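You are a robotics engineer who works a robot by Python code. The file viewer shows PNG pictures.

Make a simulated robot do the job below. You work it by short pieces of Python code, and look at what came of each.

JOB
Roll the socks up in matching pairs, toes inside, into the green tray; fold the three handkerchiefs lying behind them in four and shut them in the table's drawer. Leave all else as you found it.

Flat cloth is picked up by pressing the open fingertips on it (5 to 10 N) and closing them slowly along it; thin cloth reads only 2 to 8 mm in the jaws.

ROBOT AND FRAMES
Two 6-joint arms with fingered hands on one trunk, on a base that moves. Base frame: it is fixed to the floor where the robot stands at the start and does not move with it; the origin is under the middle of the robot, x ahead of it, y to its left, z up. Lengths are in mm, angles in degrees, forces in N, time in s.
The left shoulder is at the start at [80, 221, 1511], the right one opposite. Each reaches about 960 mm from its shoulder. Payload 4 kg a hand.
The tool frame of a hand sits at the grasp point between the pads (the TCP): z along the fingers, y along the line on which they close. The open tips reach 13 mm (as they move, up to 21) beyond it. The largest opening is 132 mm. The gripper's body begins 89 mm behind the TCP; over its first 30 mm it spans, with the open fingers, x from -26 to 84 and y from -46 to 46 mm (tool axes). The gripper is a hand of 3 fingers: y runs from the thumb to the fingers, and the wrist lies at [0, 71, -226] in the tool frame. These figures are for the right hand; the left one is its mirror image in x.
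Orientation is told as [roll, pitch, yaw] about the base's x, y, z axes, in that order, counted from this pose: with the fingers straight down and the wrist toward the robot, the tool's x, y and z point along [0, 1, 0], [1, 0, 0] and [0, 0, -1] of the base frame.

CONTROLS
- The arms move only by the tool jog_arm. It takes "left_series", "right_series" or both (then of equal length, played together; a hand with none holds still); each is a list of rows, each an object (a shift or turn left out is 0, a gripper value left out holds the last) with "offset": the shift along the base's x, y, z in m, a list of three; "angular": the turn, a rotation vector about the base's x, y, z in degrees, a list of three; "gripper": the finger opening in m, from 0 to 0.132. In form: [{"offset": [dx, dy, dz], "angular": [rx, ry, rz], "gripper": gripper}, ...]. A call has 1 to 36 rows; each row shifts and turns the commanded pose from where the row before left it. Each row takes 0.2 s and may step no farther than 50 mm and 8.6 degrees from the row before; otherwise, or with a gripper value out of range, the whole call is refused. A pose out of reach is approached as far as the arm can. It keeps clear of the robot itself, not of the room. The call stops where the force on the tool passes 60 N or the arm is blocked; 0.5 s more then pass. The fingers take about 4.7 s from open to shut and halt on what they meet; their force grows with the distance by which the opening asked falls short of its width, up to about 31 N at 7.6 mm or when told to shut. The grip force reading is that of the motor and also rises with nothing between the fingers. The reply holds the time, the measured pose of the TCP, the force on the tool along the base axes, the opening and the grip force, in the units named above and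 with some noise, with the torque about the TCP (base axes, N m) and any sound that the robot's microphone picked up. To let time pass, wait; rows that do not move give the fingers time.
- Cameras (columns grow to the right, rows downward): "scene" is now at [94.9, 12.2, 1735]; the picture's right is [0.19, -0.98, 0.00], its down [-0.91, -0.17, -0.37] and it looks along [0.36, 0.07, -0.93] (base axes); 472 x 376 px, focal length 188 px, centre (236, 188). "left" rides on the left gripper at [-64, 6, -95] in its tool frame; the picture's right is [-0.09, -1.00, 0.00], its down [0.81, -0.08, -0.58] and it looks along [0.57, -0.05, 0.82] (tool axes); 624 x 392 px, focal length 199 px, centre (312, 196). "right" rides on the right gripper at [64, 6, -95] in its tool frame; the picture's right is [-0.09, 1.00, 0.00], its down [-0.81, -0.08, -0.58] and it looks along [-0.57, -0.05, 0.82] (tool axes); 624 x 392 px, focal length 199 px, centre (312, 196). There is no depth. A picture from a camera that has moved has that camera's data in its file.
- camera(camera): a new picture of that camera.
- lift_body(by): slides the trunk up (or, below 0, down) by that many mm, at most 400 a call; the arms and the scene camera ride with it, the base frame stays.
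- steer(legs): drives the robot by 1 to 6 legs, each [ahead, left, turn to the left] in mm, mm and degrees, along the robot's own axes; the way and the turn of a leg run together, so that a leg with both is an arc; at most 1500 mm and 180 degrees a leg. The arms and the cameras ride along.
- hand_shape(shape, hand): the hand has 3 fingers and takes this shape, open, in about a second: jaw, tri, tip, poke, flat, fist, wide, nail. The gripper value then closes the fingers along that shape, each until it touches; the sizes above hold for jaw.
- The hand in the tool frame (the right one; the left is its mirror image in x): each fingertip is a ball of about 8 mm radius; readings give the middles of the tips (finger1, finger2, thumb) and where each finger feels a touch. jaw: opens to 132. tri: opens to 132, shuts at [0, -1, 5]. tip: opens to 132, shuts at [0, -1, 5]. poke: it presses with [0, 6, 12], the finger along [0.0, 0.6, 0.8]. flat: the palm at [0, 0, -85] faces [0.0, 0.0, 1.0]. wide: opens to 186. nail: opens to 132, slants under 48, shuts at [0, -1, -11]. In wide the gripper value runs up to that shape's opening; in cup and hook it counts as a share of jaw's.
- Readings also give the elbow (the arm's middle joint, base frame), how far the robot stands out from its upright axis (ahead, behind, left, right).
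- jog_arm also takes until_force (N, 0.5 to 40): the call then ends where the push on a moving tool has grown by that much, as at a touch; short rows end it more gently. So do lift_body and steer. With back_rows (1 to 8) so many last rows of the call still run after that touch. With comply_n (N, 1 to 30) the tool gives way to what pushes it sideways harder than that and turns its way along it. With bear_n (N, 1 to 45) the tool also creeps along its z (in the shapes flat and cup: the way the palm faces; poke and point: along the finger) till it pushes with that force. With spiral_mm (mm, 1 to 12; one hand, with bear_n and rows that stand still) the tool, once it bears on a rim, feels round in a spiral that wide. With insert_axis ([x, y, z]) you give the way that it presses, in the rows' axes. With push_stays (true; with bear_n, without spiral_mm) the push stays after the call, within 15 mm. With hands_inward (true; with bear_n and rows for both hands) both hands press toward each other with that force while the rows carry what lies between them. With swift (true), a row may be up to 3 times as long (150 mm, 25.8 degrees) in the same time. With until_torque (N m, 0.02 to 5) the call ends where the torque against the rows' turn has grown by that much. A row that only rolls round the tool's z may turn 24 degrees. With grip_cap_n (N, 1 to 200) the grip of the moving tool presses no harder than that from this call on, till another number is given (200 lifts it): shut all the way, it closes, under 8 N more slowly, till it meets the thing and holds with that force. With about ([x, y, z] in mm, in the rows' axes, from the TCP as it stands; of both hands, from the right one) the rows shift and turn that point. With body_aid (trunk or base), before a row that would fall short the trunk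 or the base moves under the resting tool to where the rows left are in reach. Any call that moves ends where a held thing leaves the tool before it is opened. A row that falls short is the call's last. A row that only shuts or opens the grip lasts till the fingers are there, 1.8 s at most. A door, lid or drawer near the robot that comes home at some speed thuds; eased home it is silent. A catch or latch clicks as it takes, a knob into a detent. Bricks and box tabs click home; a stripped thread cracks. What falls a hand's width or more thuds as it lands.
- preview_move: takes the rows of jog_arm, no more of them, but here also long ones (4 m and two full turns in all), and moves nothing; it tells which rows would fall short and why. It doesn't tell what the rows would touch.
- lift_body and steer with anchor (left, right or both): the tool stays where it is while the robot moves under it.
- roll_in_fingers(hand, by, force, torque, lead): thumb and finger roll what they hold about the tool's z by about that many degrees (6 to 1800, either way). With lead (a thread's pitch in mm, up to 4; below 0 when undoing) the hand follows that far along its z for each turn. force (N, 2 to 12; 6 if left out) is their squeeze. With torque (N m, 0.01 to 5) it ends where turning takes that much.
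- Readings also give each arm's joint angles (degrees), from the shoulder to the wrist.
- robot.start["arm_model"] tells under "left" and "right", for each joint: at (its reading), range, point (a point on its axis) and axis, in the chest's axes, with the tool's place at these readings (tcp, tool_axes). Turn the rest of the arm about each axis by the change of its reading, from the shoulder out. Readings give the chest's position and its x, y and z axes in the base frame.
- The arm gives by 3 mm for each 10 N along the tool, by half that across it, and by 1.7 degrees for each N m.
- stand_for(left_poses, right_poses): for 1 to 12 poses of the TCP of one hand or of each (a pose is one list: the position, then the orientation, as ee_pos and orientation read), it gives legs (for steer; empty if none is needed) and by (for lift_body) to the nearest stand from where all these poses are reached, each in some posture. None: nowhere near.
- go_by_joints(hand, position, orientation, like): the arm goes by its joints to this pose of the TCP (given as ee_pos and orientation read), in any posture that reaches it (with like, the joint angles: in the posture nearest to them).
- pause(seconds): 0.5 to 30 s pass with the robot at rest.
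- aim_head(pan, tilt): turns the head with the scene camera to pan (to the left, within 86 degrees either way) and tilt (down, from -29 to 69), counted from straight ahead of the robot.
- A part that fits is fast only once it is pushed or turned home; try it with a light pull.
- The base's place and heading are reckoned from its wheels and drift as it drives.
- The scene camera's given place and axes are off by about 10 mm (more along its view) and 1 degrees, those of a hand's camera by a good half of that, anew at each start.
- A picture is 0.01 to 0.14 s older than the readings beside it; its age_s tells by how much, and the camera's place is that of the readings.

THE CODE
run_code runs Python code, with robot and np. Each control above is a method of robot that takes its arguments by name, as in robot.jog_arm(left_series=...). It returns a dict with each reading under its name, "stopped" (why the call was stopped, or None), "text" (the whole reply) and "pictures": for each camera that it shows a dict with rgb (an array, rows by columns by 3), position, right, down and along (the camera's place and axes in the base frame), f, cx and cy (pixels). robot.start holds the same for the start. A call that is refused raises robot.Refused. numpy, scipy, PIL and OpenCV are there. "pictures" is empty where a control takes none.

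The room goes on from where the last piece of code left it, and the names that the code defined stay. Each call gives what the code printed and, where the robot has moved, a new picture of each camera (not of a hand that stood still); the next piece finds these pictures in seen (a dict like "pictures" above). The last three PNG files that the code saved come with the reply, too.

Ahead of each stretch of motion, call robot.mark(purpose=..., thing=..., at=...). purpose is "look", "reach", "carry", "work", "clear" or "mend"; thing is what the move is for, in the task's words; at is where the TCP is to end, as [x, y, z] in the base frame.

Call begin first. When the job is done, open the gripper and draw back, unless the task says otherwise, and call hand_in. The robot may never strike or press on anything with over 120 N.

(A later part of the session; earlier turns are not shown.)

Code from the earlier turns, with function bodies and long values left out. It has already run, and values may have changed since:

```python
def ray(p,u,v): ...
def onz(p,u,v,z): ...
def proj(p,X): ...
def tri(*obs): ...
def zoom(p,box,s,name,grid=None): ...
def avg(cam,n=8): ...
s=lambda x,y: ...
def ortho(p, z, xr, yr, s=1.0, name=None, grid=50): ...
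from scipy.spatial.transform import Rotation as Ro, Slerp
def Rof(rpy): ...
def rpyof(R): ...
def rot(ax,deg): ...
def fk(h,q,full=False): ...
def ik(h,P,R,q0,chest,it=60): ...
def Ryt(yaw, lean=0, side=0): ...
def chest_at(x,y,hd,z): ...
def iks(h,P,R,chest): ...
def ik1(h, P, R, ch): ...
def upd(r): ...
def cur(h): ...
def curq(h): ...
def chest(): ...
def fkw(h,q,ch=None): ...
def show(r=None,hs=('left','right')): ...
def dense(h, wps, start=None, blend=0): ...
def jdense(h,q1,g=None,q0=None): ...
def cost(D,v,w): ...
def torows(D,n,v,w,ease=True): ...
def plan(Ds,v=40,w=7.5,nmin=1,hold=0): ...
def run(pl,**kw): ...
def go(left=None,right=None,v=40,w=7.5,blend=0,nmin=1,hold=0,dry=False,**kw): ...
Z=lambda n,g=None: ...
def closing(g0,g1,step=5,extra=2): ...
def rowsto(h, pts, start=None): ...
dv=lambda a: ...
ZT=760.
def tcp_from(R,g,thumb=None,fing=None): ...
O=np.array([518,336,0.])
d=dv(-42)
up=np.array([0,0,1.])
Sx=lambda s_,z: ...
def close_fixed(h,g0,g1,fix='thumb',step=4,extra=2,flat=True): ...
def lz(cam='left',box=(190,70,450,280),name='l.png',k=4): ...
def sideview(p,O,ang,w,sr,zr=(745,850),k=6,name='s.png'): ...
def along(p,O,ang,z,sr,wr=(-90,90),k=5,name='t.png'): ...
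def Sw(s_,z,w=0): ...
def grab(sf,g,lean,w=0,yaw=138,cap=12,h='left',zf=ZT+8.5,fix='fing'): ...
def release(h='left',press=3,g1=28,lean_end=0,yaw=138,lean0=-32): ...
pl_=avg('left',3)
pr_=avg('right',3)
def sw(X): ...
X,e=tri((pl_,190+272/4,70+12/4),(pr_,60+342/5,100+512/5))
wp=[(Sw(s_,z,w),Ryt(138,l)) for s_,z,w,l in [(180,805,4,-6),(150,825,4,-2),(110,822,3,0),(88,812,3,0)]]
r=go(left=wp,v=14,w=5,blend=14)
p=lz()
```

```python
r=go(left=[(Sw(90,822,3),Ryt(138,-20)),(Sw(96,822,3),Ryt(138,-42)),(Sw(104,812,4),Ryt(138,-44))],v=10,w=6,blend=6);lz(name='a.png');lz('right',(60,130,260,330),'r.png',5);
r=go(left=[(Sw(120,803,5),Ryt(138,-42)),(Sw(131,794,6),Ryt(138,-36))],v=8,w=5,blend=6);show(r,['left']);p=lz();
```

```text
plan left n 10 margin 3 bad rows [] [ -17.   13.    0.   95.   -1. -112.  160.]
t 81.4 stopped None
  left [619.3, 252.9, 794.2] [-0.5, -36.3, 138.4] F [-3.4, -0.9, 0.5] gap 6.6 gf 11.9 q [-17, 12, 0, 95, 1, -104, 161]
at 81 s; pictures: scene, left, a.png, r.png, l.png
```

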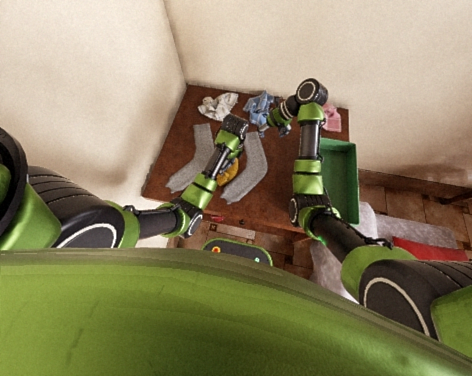

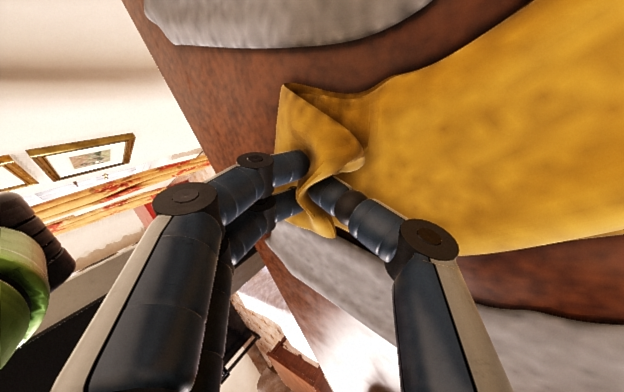

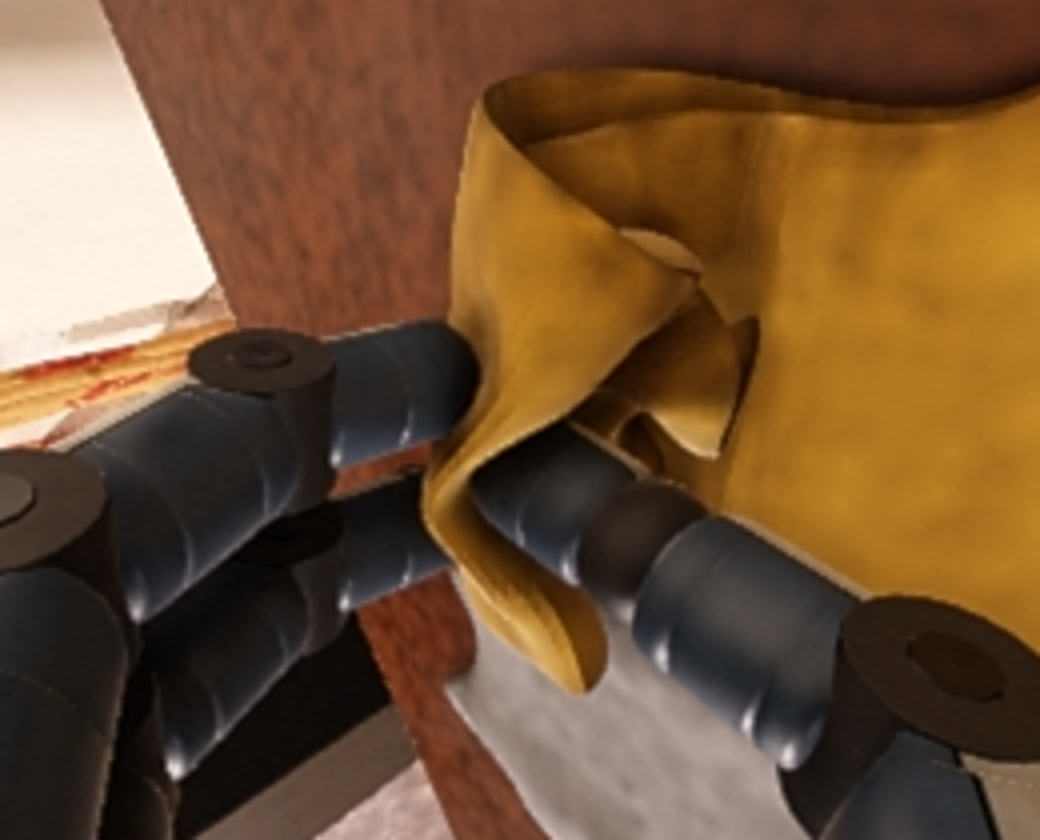

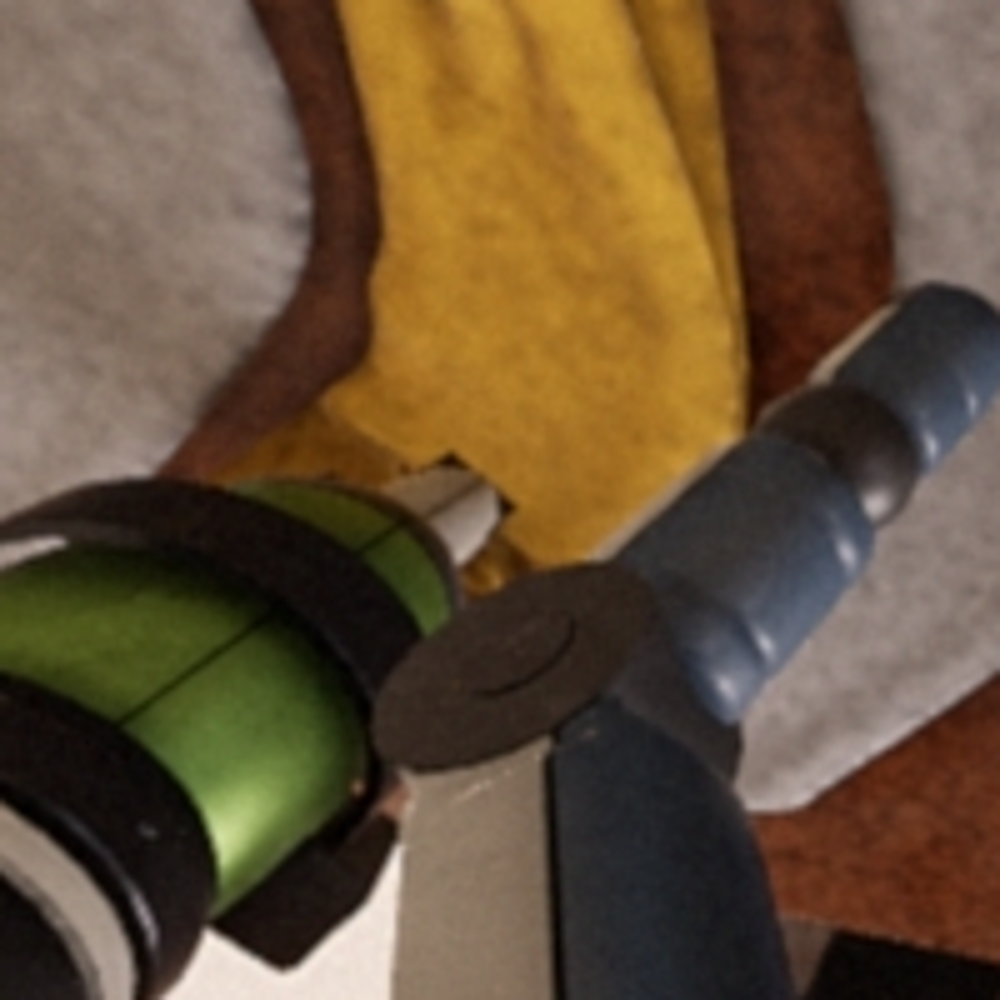

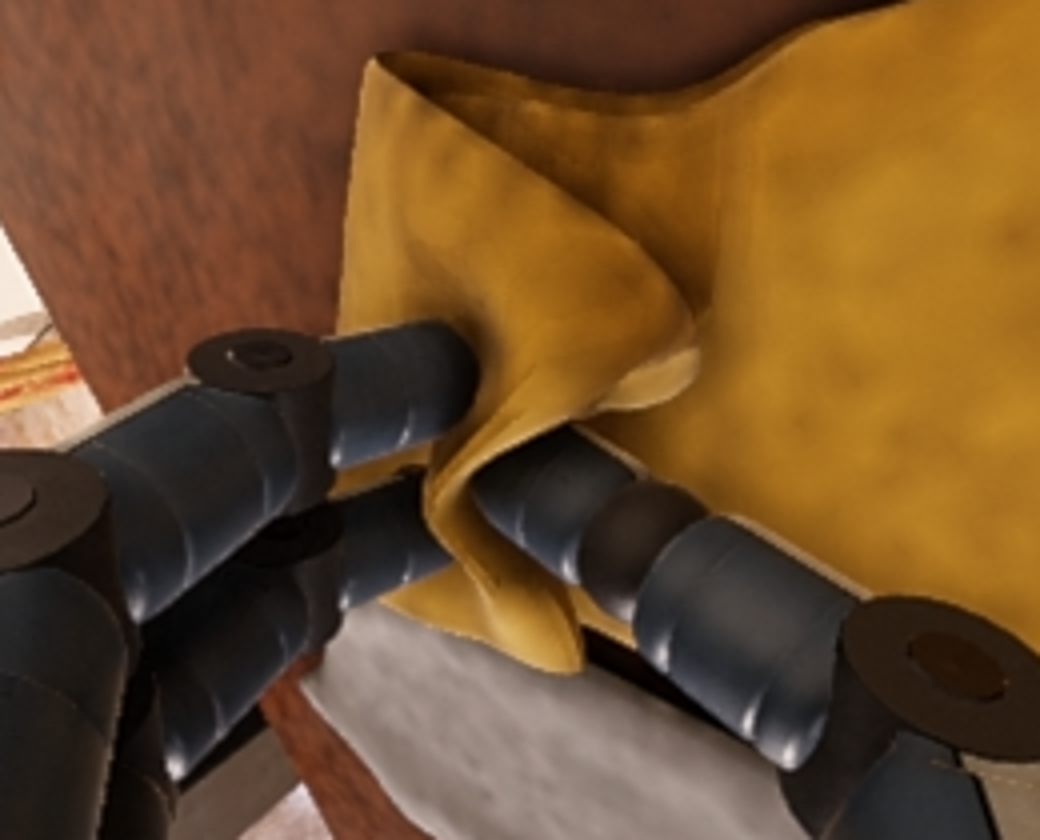

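```python
robot.mark(purpose='work',thing='yellow socks (roll)',at=Sw(115,790).tolist())
release(press=3,lean0=-36,g1=30)
r=go(left=[(Sw(112,838,4),Ryt(138,22),56)],v=14);show(r,['left']);p=lz();along(p,O,-42,778,(40,280),k=4.5)
pr_=lz('right',(60,100,260,300),'r.png',5);
```

```text
t 84.8 stopped None
  left [604.1, 263.2, 838.7] [0.1, 22.4, 138.0] F [2.1, 0.0, -0.1] gap 55.4 gf 0.0 q [3, -21, 0, 130, 41, -60, 136]
at 85 s; pictures: scene, left, l.png, t.png, r.png
```

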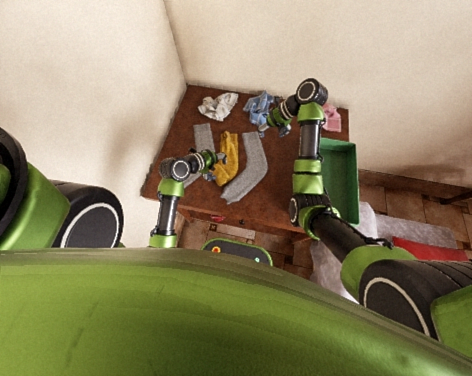

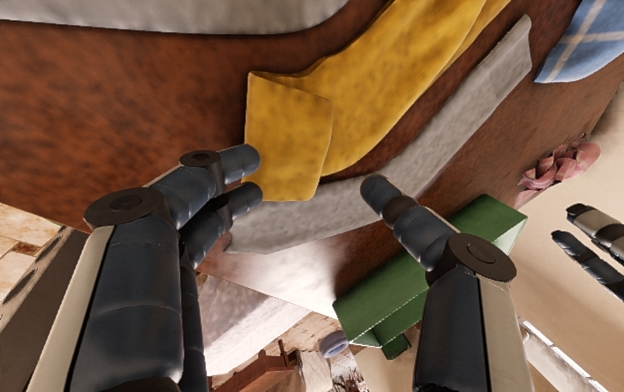

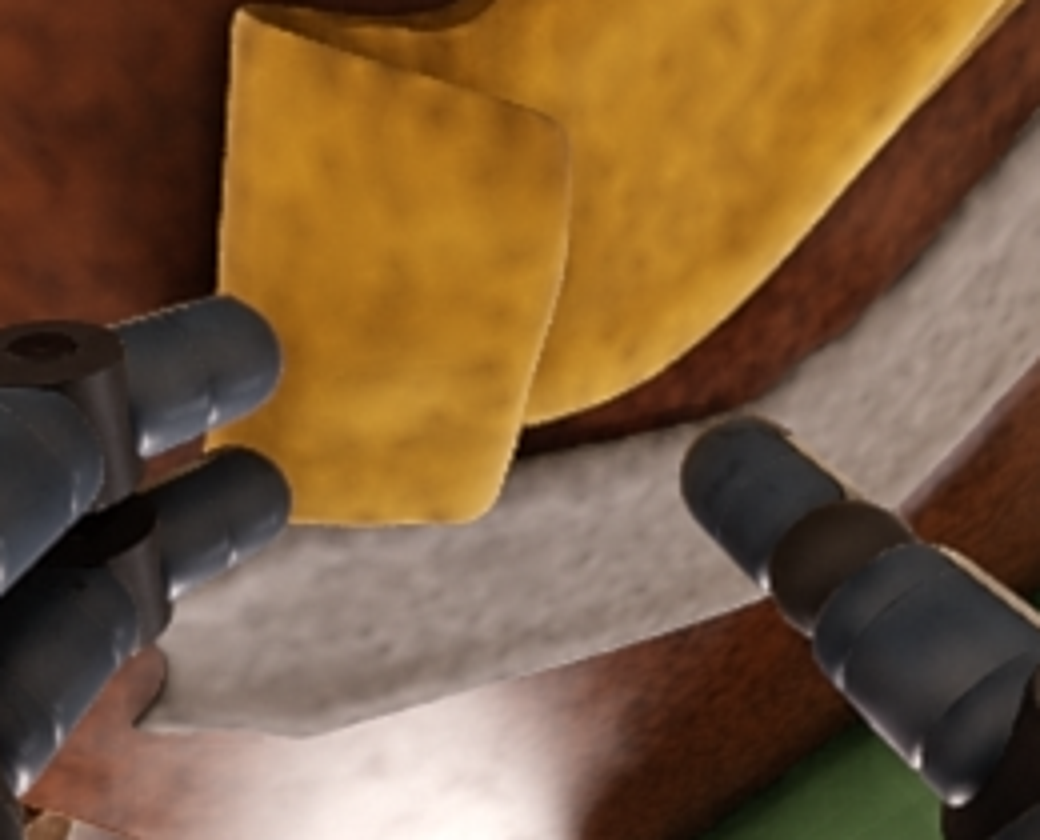

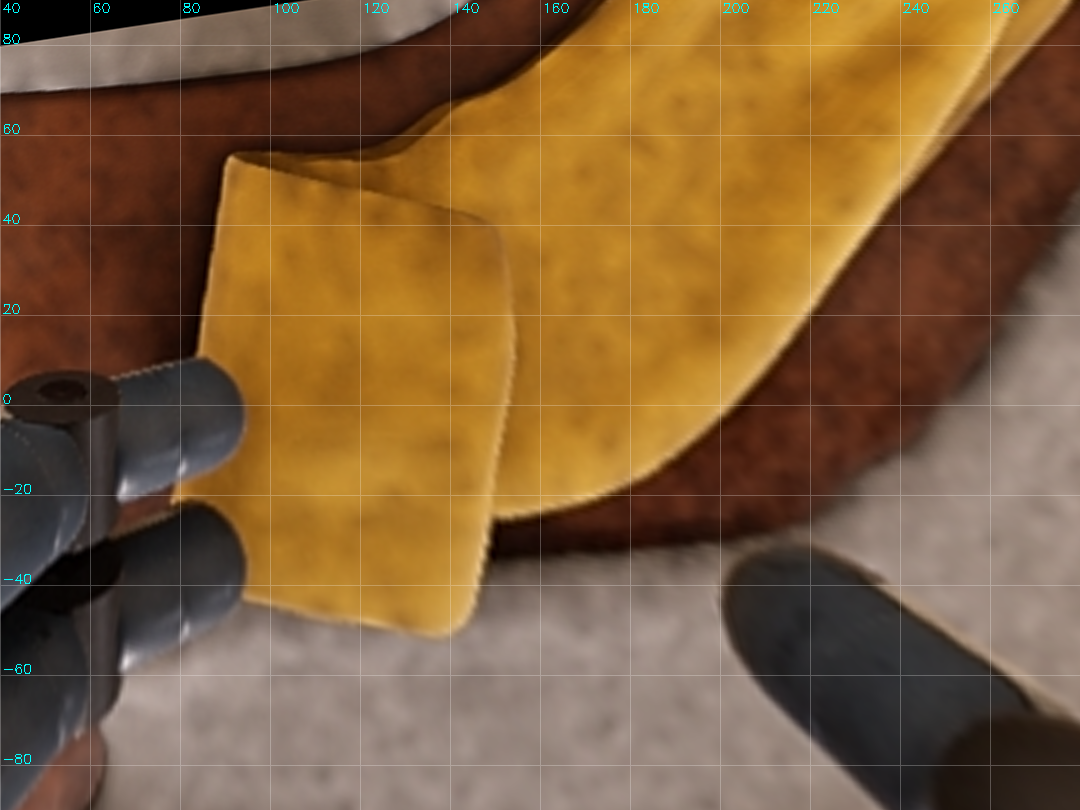

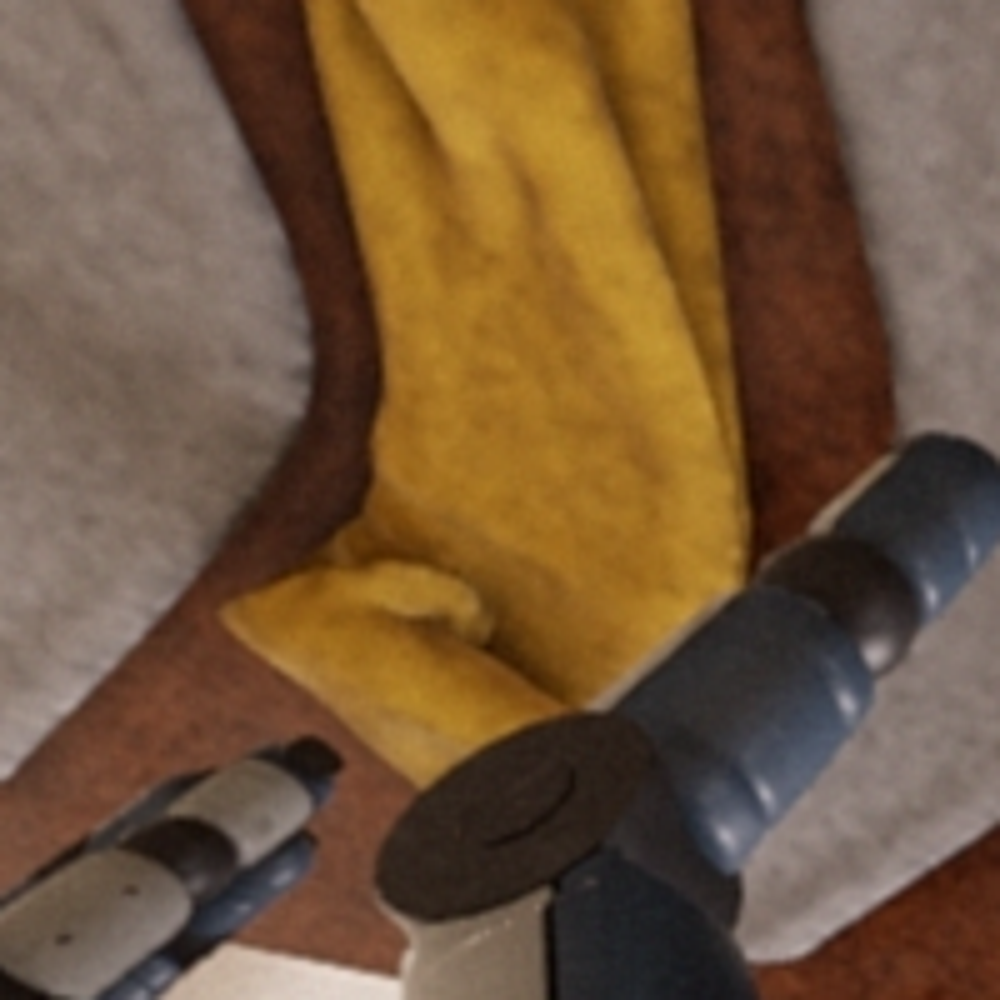

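```python
ortho(pr_,768,(500,920),(120,460),2.4,'r.png',grid=25)
S=avg('scene',5);ortho(S,768,(500,920),(120,460),2.4,'s.png',grid=25)
ch=chest()
for P,yaw,l in [((600,265,785),132,25),((640,265,815),155,0),((690,265,795),180,-25),((690,265,795),185,-25),((670,265,785),185,25),((750,280,800),185,-25),((750,280,800),180,-25),((740,280,790),185,25),((810,290,800),180,-15)]:
    q,ok,m=ik1('right',P,Ryt(yaw,l),ch);print(P,yaw,l,ok,q.round())
for yaw,l,sd in [(100,30,0),(110,20,0),(120,30,0)]:
    q,ok,m=ik1('left',(810,290,780),Ryt(yaw,l,sd),ch);print('L',yaw,l,ok,q.round())
```

```text
(600, 265, 785) 132 25 True [ -63.   24.    0.   68.  -65. -105.  -85.]
(640, 265, 815) 155 0 True [ -50.   22.    0.   85.  -37.  -91. -116.]
(690, 265, 795) 180 -25 True [ -38.   39.    0.   55.   -8.  -81. -147.]
(690, 265, 795) 185 -25 True [ -39.   39.    0.   55.   -7.  -81. -151.]
(670, 265, 785) 185 25 True [ -52.    9.    0.   90.  -49.  -53. -124.]
(750, 280, 800) 185 -25 False [ -37.   63.    0.   10.   -8.  -59. -150.]
(750, 280, 800) 180 -25 True [ -37.   62.    0.   12.   -9.  -61. -145.]
(740, 280, 790) 185 25 True [ -47.   18.    0.   78.  -48.  -47. -126.]
(810, 290, 800) 180 -15 False [ -37.   55.    0.   27.  -14.  -61. -145.]
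L 100 30 True [ 15.  25.   0.  63.  70. -89.  89.]
L 110 20 True [ 11.  20.   0.  75.  58. -81. 102.]
L 120 30 True [ 14.  15.   0.  79.  68. -71. 101.]
at 85 s; pictures: r.png, s.png
```

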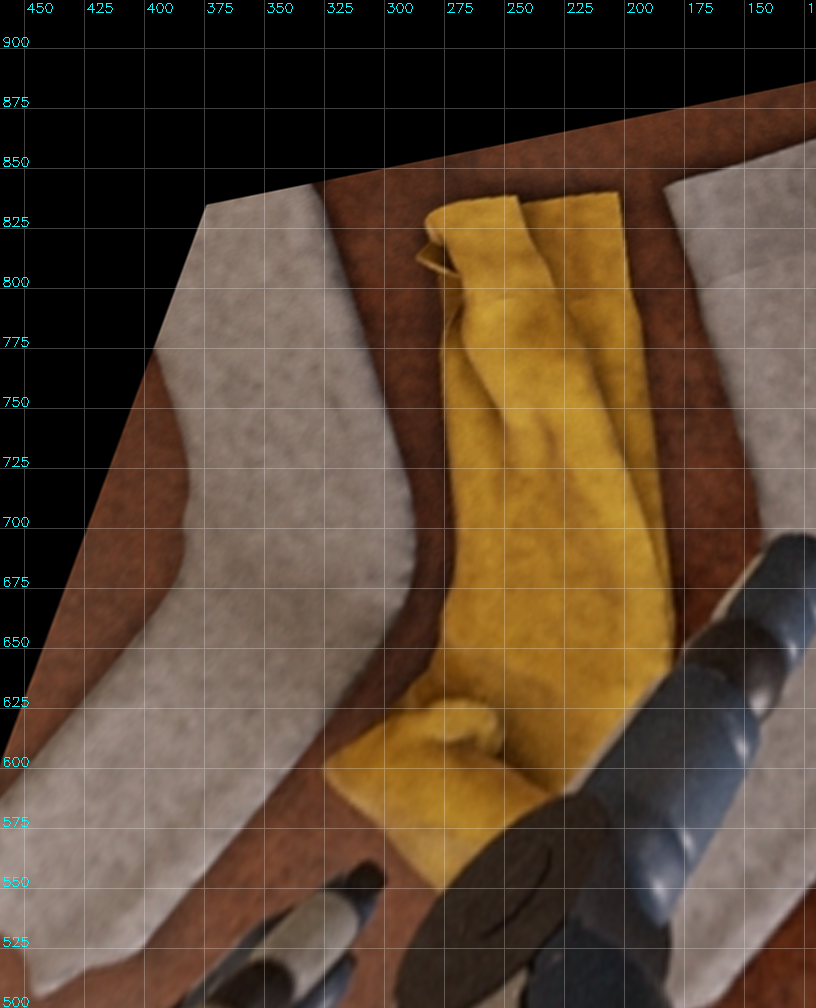

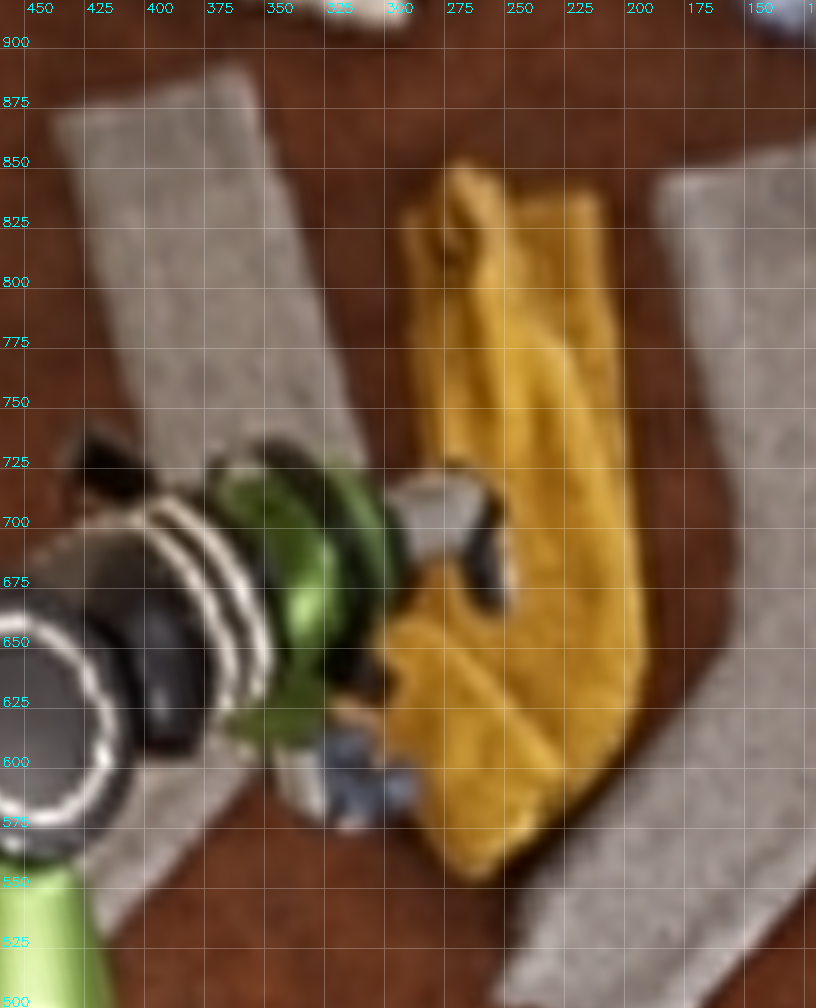

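```python
def segs(h,q,ch=None):
    ch=ch or chest();p,r,pts,axs=fk(h,q,True);W=lambda v:ch[0]+ch[1]@v
    R=ch[1]@r;P=W(p);cam=P+R@np.array([64 if h=='right' else -64,6,-95])
    return [(W(pts[1]),W(pts[2]),55),(W(pts[2]),W(pts[4]),48),(W(pts[4]),P+R@np.array([0,0,-110]),48),(P+R@np.array([0,0,-110]),P+R@np.array([0,0,-25]),42),(cam,cam,22)]
def segd(a,b,c,e):
    t=np.linspace(0,1,12)[:,None];A=a+(b-a)*t;B=c+(e-c)*t
    return np.min(np.linalg.norm(A[:,None]-B[None],axis=2))
def armgap(qL,qR,ch=None): return min(segd(a,b,c,e)-r1-r2 for a,b,r1 in segs('left',qL,ch) for c,e,r2 in segs('right',qR,ch))
def wallgap(h,q,ch=None):
    # distance to the left wall and the back wall
    g=[]
    for a,b,r1 in segs(h,q,ch):
        for p in (a,b): g.append(min((590-(p[0]-478)*0.096)-p[1],(1140+(p[1]-530)*0.096)-p[0])-r1)
    return min(g)
def audit(pl):
    qs={h:curq(h) for h in('left','right')};ps={h:cur(h) for h in qs};n=len(next(iter(pl.values())));out=[]
    for k in range(n):
        for h in qs:
            if h+'_series' in pl:
                row=pl[h+'_series'][k];P,R=ps[h]
                ps[h]=(P+np.array(row.get('offset',[0,0,0]))*1000,Ro.from_rotvec(row.get('angular',[0,0,0]),degrees=True).as_matrix()@R)
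                qs[h]=ik(h,*ps[h],qs[h],chest())[0]
        out.append((armgap(qs['left'],qs['right']),min(wallgap(h,qs[h]) for h in qs),ps['left'][0][2],ps['right'][0][2]))
    out=np.array(out);print('rows',n,'min arm gap %.0f (row %d), wall gap %.0f, min z L %.0f R %.0f'%(out[:,0].min(),out[:,0].argmin(),out[:,1].min(),out[:,2].min(),out[:,3].min()));return out
qLp,ok,m=ik1('left',(345,430,830),Ryt(105,0,-10),ch);print(qLp.round(),ok,wallgap('left',qLp))
qR1,ok,m=ik1('right',Sw(110,845,4),Ryt(132,16),ch);print(qR1.round(),ok,armgap(qLp,qR1))
DL=dense('left',[(Sw(60,865,10),Ryt(130,12)),((345,430,830),Ryt(105,0,-10))],blend=40)
DR=jdense('right',qR1,40);print(DR[0][::25].round())
pl=plan({'left':DL,'right':DR});audit(pl);print(robot.preview_move(**pl)['text'])
```

```text
[  60.  -29.    0.  143.   40. -115.   80.] False 35.01583992438441
[ -60.   24.    0.   82.  -59. -109.  -97.] True 86.62092508666825
[[760.  60. 900.]
 [785.  88. 888.]
 [797. 128. 883.]
 [792. 176. 878.]
 [770. 223. 869.]
 [734. 259. 855.]
 [689. 278. 841.]
 [644. 278. 835.]]
plan left n 31 margin 0 bad rows [21, 22, 23, 24, 25, 26, 27, 28, 29, 30] [  60.  -29.    0.  143.   40. -115.   80.]
rows 31 min arm gap 88 (row 30), wall gap 35, min z L 830 R 835
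left hand would fall short: row 14, 15, 16, 17, 18, 19, 20, 21, 22, 23, 24, 25, 26, 27 (row 14: the arm would meet the robot's body; short by 10.0 mm and 1.0 degrees; the last pose is in reach with the trunk moved by 250.0 mm; with body_aid the robot looks for a place from which the rows are in reach)
right hand would fall short: row 29 (row 29: the arm would meet the other arm; short by 10.0 mm and 6.0 degrees; no clear posture reaches the last pose from here; it does with the base 0.0 mm ahead and 100.0 to the left; it does with the tool turned by [22.0, 20.0, 0.0] degrees about the base axes; with body_aid the robot looks for a place from which the rows are in reach)
left fingertips at the last pose, as now bent (base frame): [[347.0, 467.0, 823.0], [324.0, 461.0, 826.0], [355.0, 394.0, 825.0]]
right fingertips at the last pose, as now bent (base frame): [[572.0, 283.0, 828.0], [590.0, 299.0, 828.0], [630.0, 236.0, 850.0]]
at 85 s; pictures: scene
```

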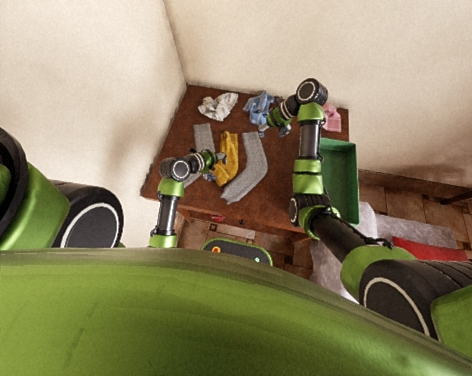

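```python
for by in (162,80,0,-50):
  for z in (1311,):
    c2=chest_at(152,by,-5.4,z);print('base y',by)
    for P,l in [((600,265,785),20),((680,240,795),-25),((655,235,785),20),((740,240,800),-25),((800,245,800),-20)]:
        o=[]
        for sd in (0,-12,12):
            best=None
            for yaw in range(140,200,4):
                q,ok,m=ik('left',P,Ryt(yaw,l,sd),[0,10,0,90,10,-70,150],c2)
                if ok and m>2: best=yaw
            o.append((sd,best))
        print('  ',P,l,o)
    print('   hold',[ik1('right',(815,235,780),Ryt(-100,l,sd),c2)[1] for l,sd in[(0,0),(15,-15),(25,-25),(35,-25)]])
```

```text
base y 162
   (600, 265, 785) 20 [(0, 156), (-12, 160), (12, 152)]
   (680, 240, 795) -25 [(0, 148), (-12, 152), (12, 148)]
   (655, 235, 785) 20 [(0, 156), (-12, 156), (12, 152)]
   (740, 240, 800) -25 [(0, 152), (-12, 156), (12, 148)]
   (800, 245, 800) -20 [(0, 156), (-12, 156), (12, 152)]
   hold [np.True_, np.True_, np.True_, np.True_]
base y 80
   (600, 265, 785) 20 [(0, 168), (-12, 176), (12, 164)]
   (680, 240, 795) -25 [(0, 160), (-12, 160), (12, 156)]
   (655, 235, 785) 20 [(0, 164), (-12, 168), (12, 160)]
   (740, 240, 800) -25 [(0, 160), (-12, 164), (12, 160)]
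   (800, 245, 800) -20 [(0, 164), (-12, 164), (12, 160)]
   hold [np.False_, np.True_, np.True_, np.True_]
base y 0
   (600, 265, 785) 20 [(0, 184), (-12, 188), (12, 176)]
   (680, 240, 795) -25 [(0, 172), (-12, 172), (12, 168)]
   (655, 235, 785) 20 [(0, 176), (-12, 180), (12, 172)]
   (740, 240, 800) -25 [(0, 172), (-12, 172), (12, 168)]
   (800, 245, 800) -20 [(0, 172), (-12, 172), (12, 168)]
   hold [np.False_, np.True_, np.True_, np.True_]
base y -50
   (600, 265, 785) 20 [(0, 192), (-12, 196), (12, 184)]
   (680, 240, 795) -25 [(0, 176), (-12, 180), (12, 176)]
   (655, 235, 785) 20 [(0, 184), (-12, 188), (12, 180)]
   (740, 240, 800) -25 [(0, 176), (-12, 180), (12, 172)]
   (800, 245, 800) -20 [(0, 176), (-12, 180), (12, 172)]
   hold [np.False_, np.False_, np.False_, np.False_]
at 85 s; pictures: none, as the robot has not moved
```

```python
robot.mark(purpose='work',thing='yellow socks (roll)',at=[604,263,838])
r=upd(robot.steer(legs=[[0,-170,0]],anchor='both'));show(r);print(r['robot x, y, heading'])
p=lz();along(p,O,-42,778,(40,280),k=4.5)
```

```text
t 89.0 stopped None
  left [603.4, 267.2, 837.5] [0.1, 22.4, 138.0] F [1.5, 0.2, 0.2] gap 55.4 gf 0.0 q [38, -11, 0, 122, 59, -87, 115]
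  right [759.5, 63.0, 900.3] [12.1, -0.2, -73.0] F [-0.4, 0.0, -0.1] gap 59.8 gf 0.1 q [-27, 35, 0, 77, 39, -95, 100]
[136.0, 0.8, -5.7]
at 89 s; pictures: scene, right, left, l.png, t.png
```

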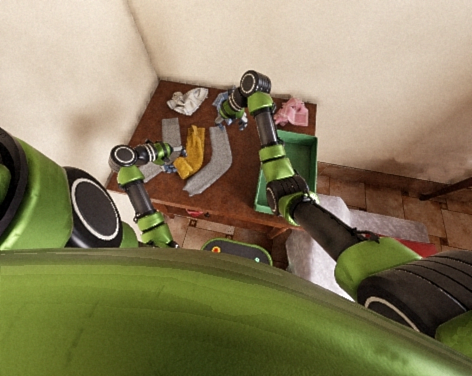

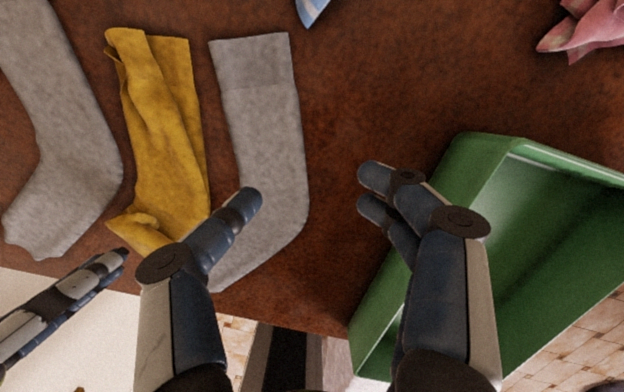

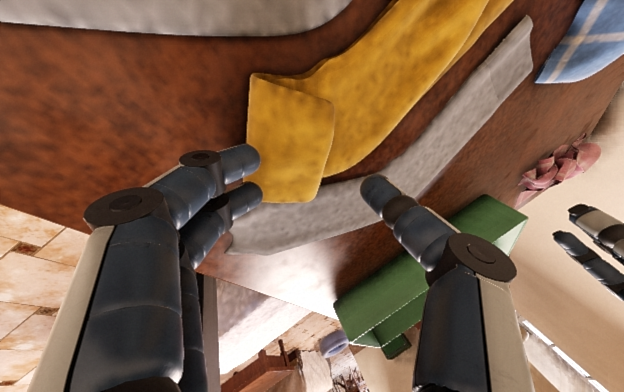

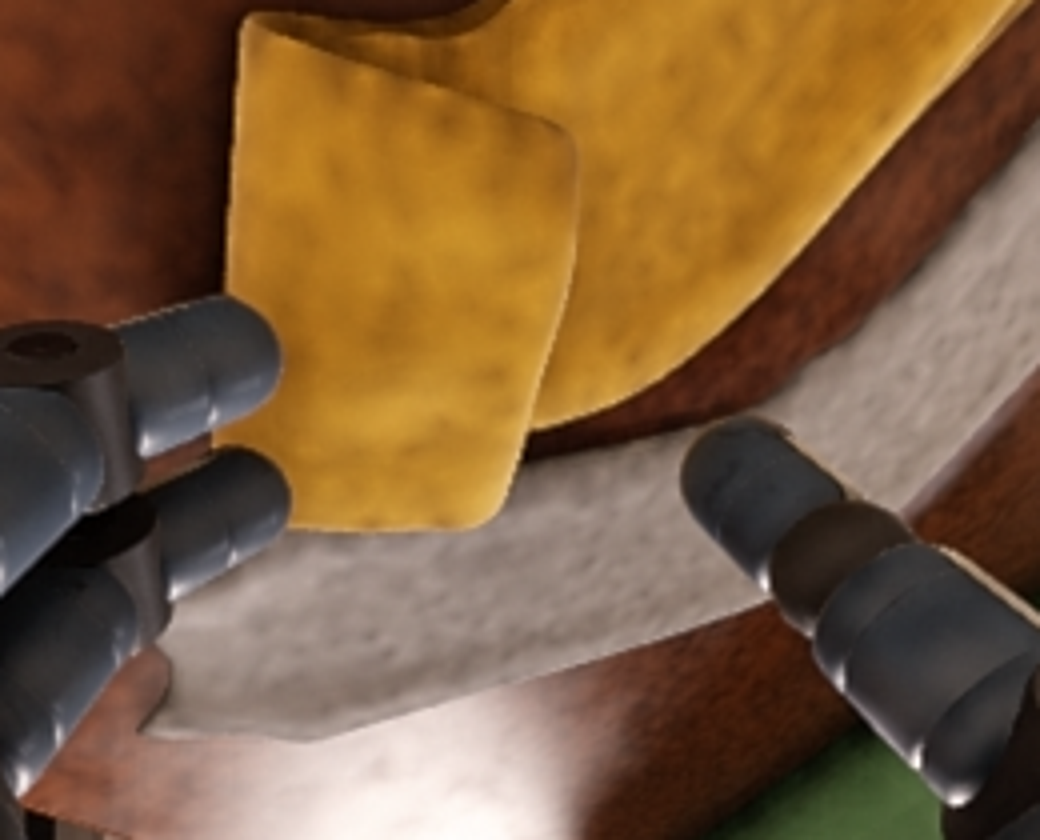

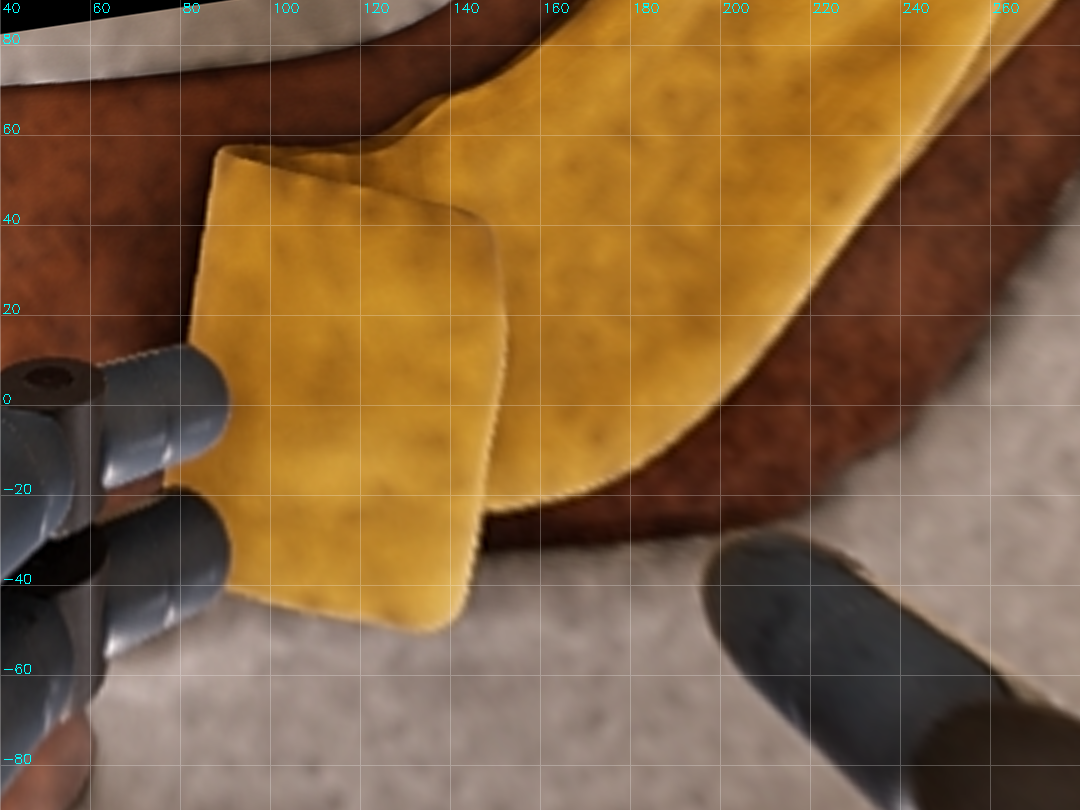

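```python
def grabw(F,g,lean,yaw,cap=12,h='left',fix='fing',gend=8,pre=None):
    R=Ryt(yaw,lean);P=tcp_from(R,g,fing=F)
    r=go(**{h:(pre or [])+[(P+up*30,R,g),(P,R,g)]},v=20,blend=16);show(r,[h])
    r=upd(robot.jog_arm(**{h+'_series':close_fixed(h,g,gend,fix,extra=0,step=5)+Z(2,0)},grip_cap_n=cap));show(r,[h])
grabw(Sw(71,ZT+9.5,9),40,15,133,gend=12);lz(name='a.png');
print(cur('left')[0])
wp=[((596,278,798),Ryt(136,8,0)),((612,270,818),Ryt(144,-2,4)),((640,258,826),Ryt(156,-12,8))]
r=go(left=wp,v=12,w=5,blend=12);show(r,['left']);p=lz();pr_=lz('right',(60,100,260,300),'r.png',5);
```

```text
t 91.2 stopped None
  left [594.7, 275.5, 782.3] [0.1, 14.9, 133.1] F [1.3, 0.1, 1.2] gap 41.6 gf 0.1 q [36, -10, 0, 114, 53, -88, 109]
t 93.3 stopped None
  left [586.0, 284.6, 779.3] [0.1, 15.0, 133.1] F [2.3, -1.2, 4.1] gap 14.3 gf 12.1 q [39, -10, 0, 114, 54, -90, 107]
[586.  284.6 779.3]
t 96.0 stopped None
  left [639.9, 258.0, 825.4] [-8.2, -11.8, 157.4] F [-1.2, -0.2, -0.2] gap 13.9 gf 12.3 q [10, 1, 0, 116, 7, -89, 151]
at 97 s; pictures: scene, left, a.png, l.png, r.png
```

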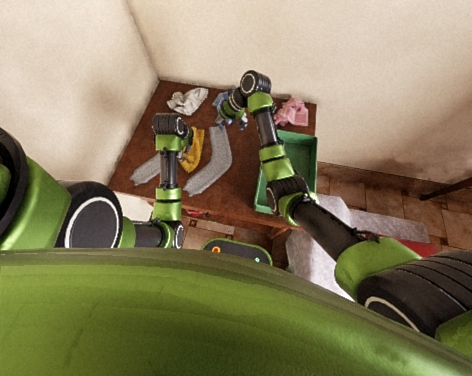

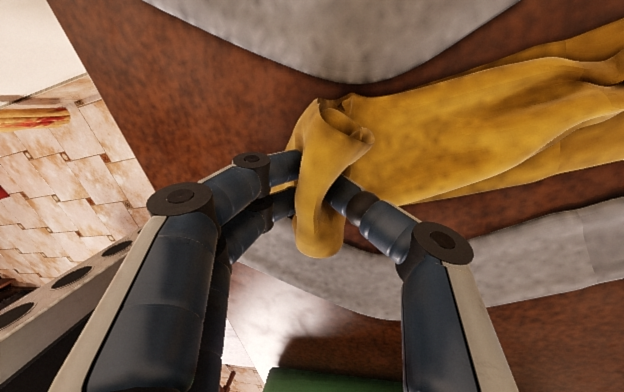

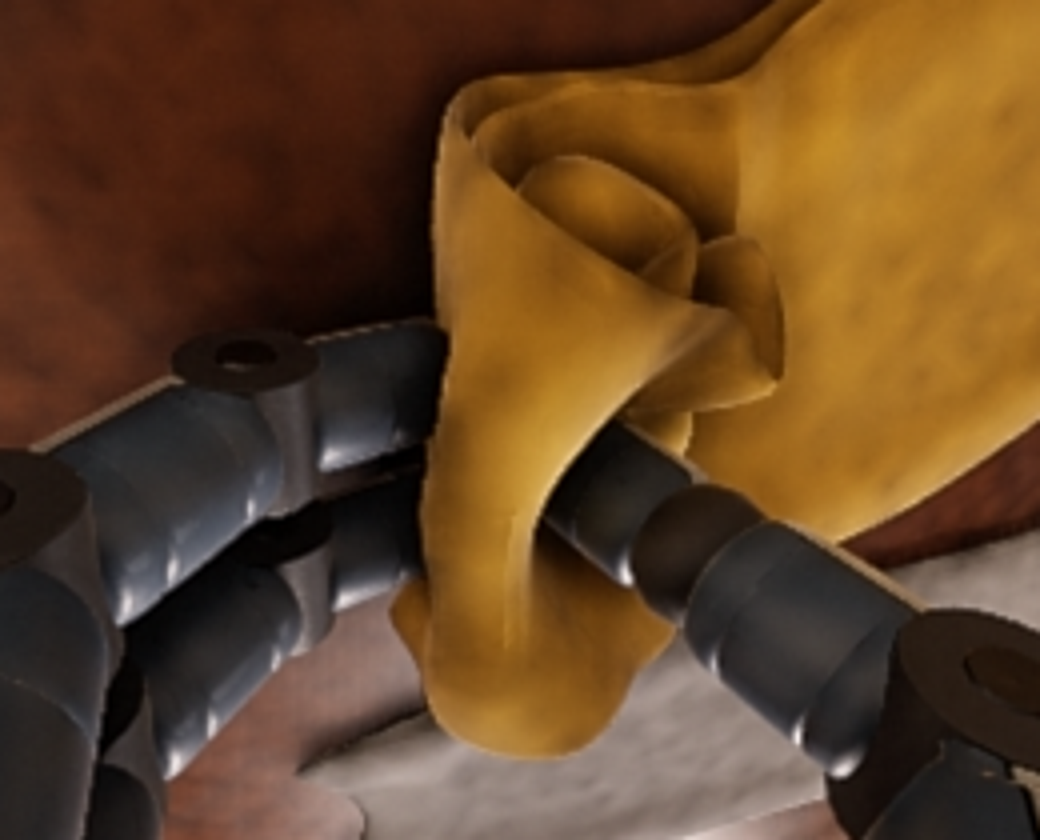

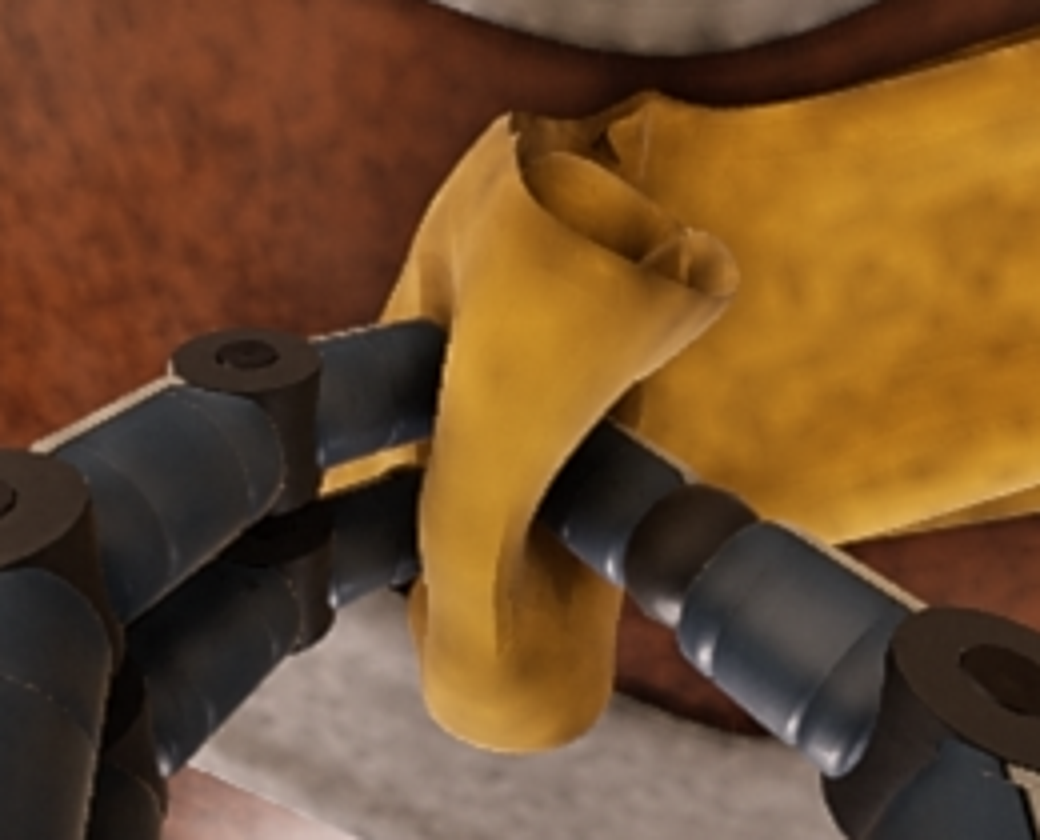

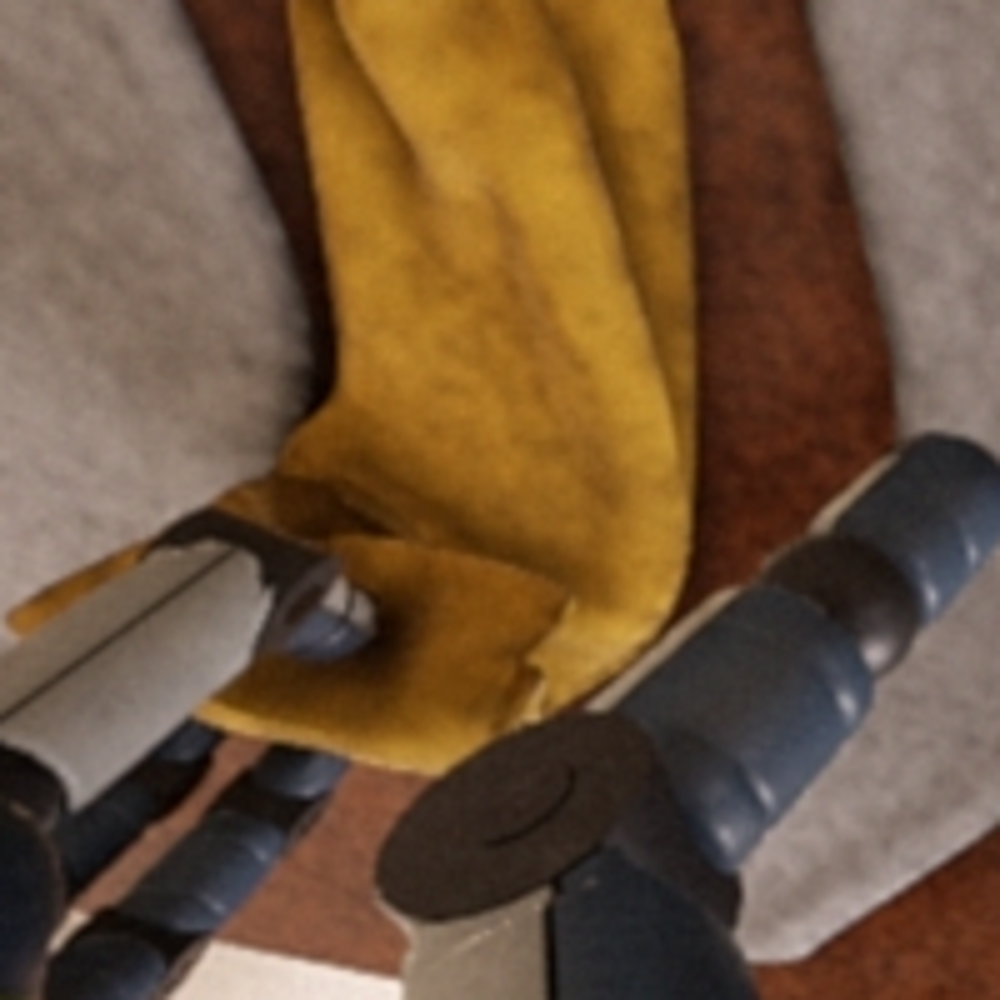

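```python
wp=[((660,256,817),Ryt(164,-20,6)),((678,254,802),Ryt(170,-28,2)),((684,254,795),Ryt(171,-31,0))]
r=go(left=wp,v=9,w=5,blend=8);show(r,['left']);lz(name='a.png');
release(press=3,lean0=-31,g1=34,yaw=171)
r=go(left=[((658,256,845),Ryt(174,14),42)],v=16);show(r,['left']);p=lz();ortho(p,778,(570,870),(140,360),3.5,'t.png',grid=20);
```

```text
t 98.9 stopped None
  left [684.3, 254.4, 794.8] [-0.2, -31.2, 171.4] F [-2.4, -2.0, 0.6] gap 13.9 gf 12.1 q [10, 20, 0, 86, 2, -97, 167]
t 102.7 stopped None
  left [658.7, 256.0, 844.9] [-0.3, 14.1, 173.9] F [1.5, 0.5, -0.1] gap 41.6 gf 0.1 q [17, -9, 0, 125, 16, -63, 162]
at 103 s; pictures: scene, left, a.png, l.png, t.png
```

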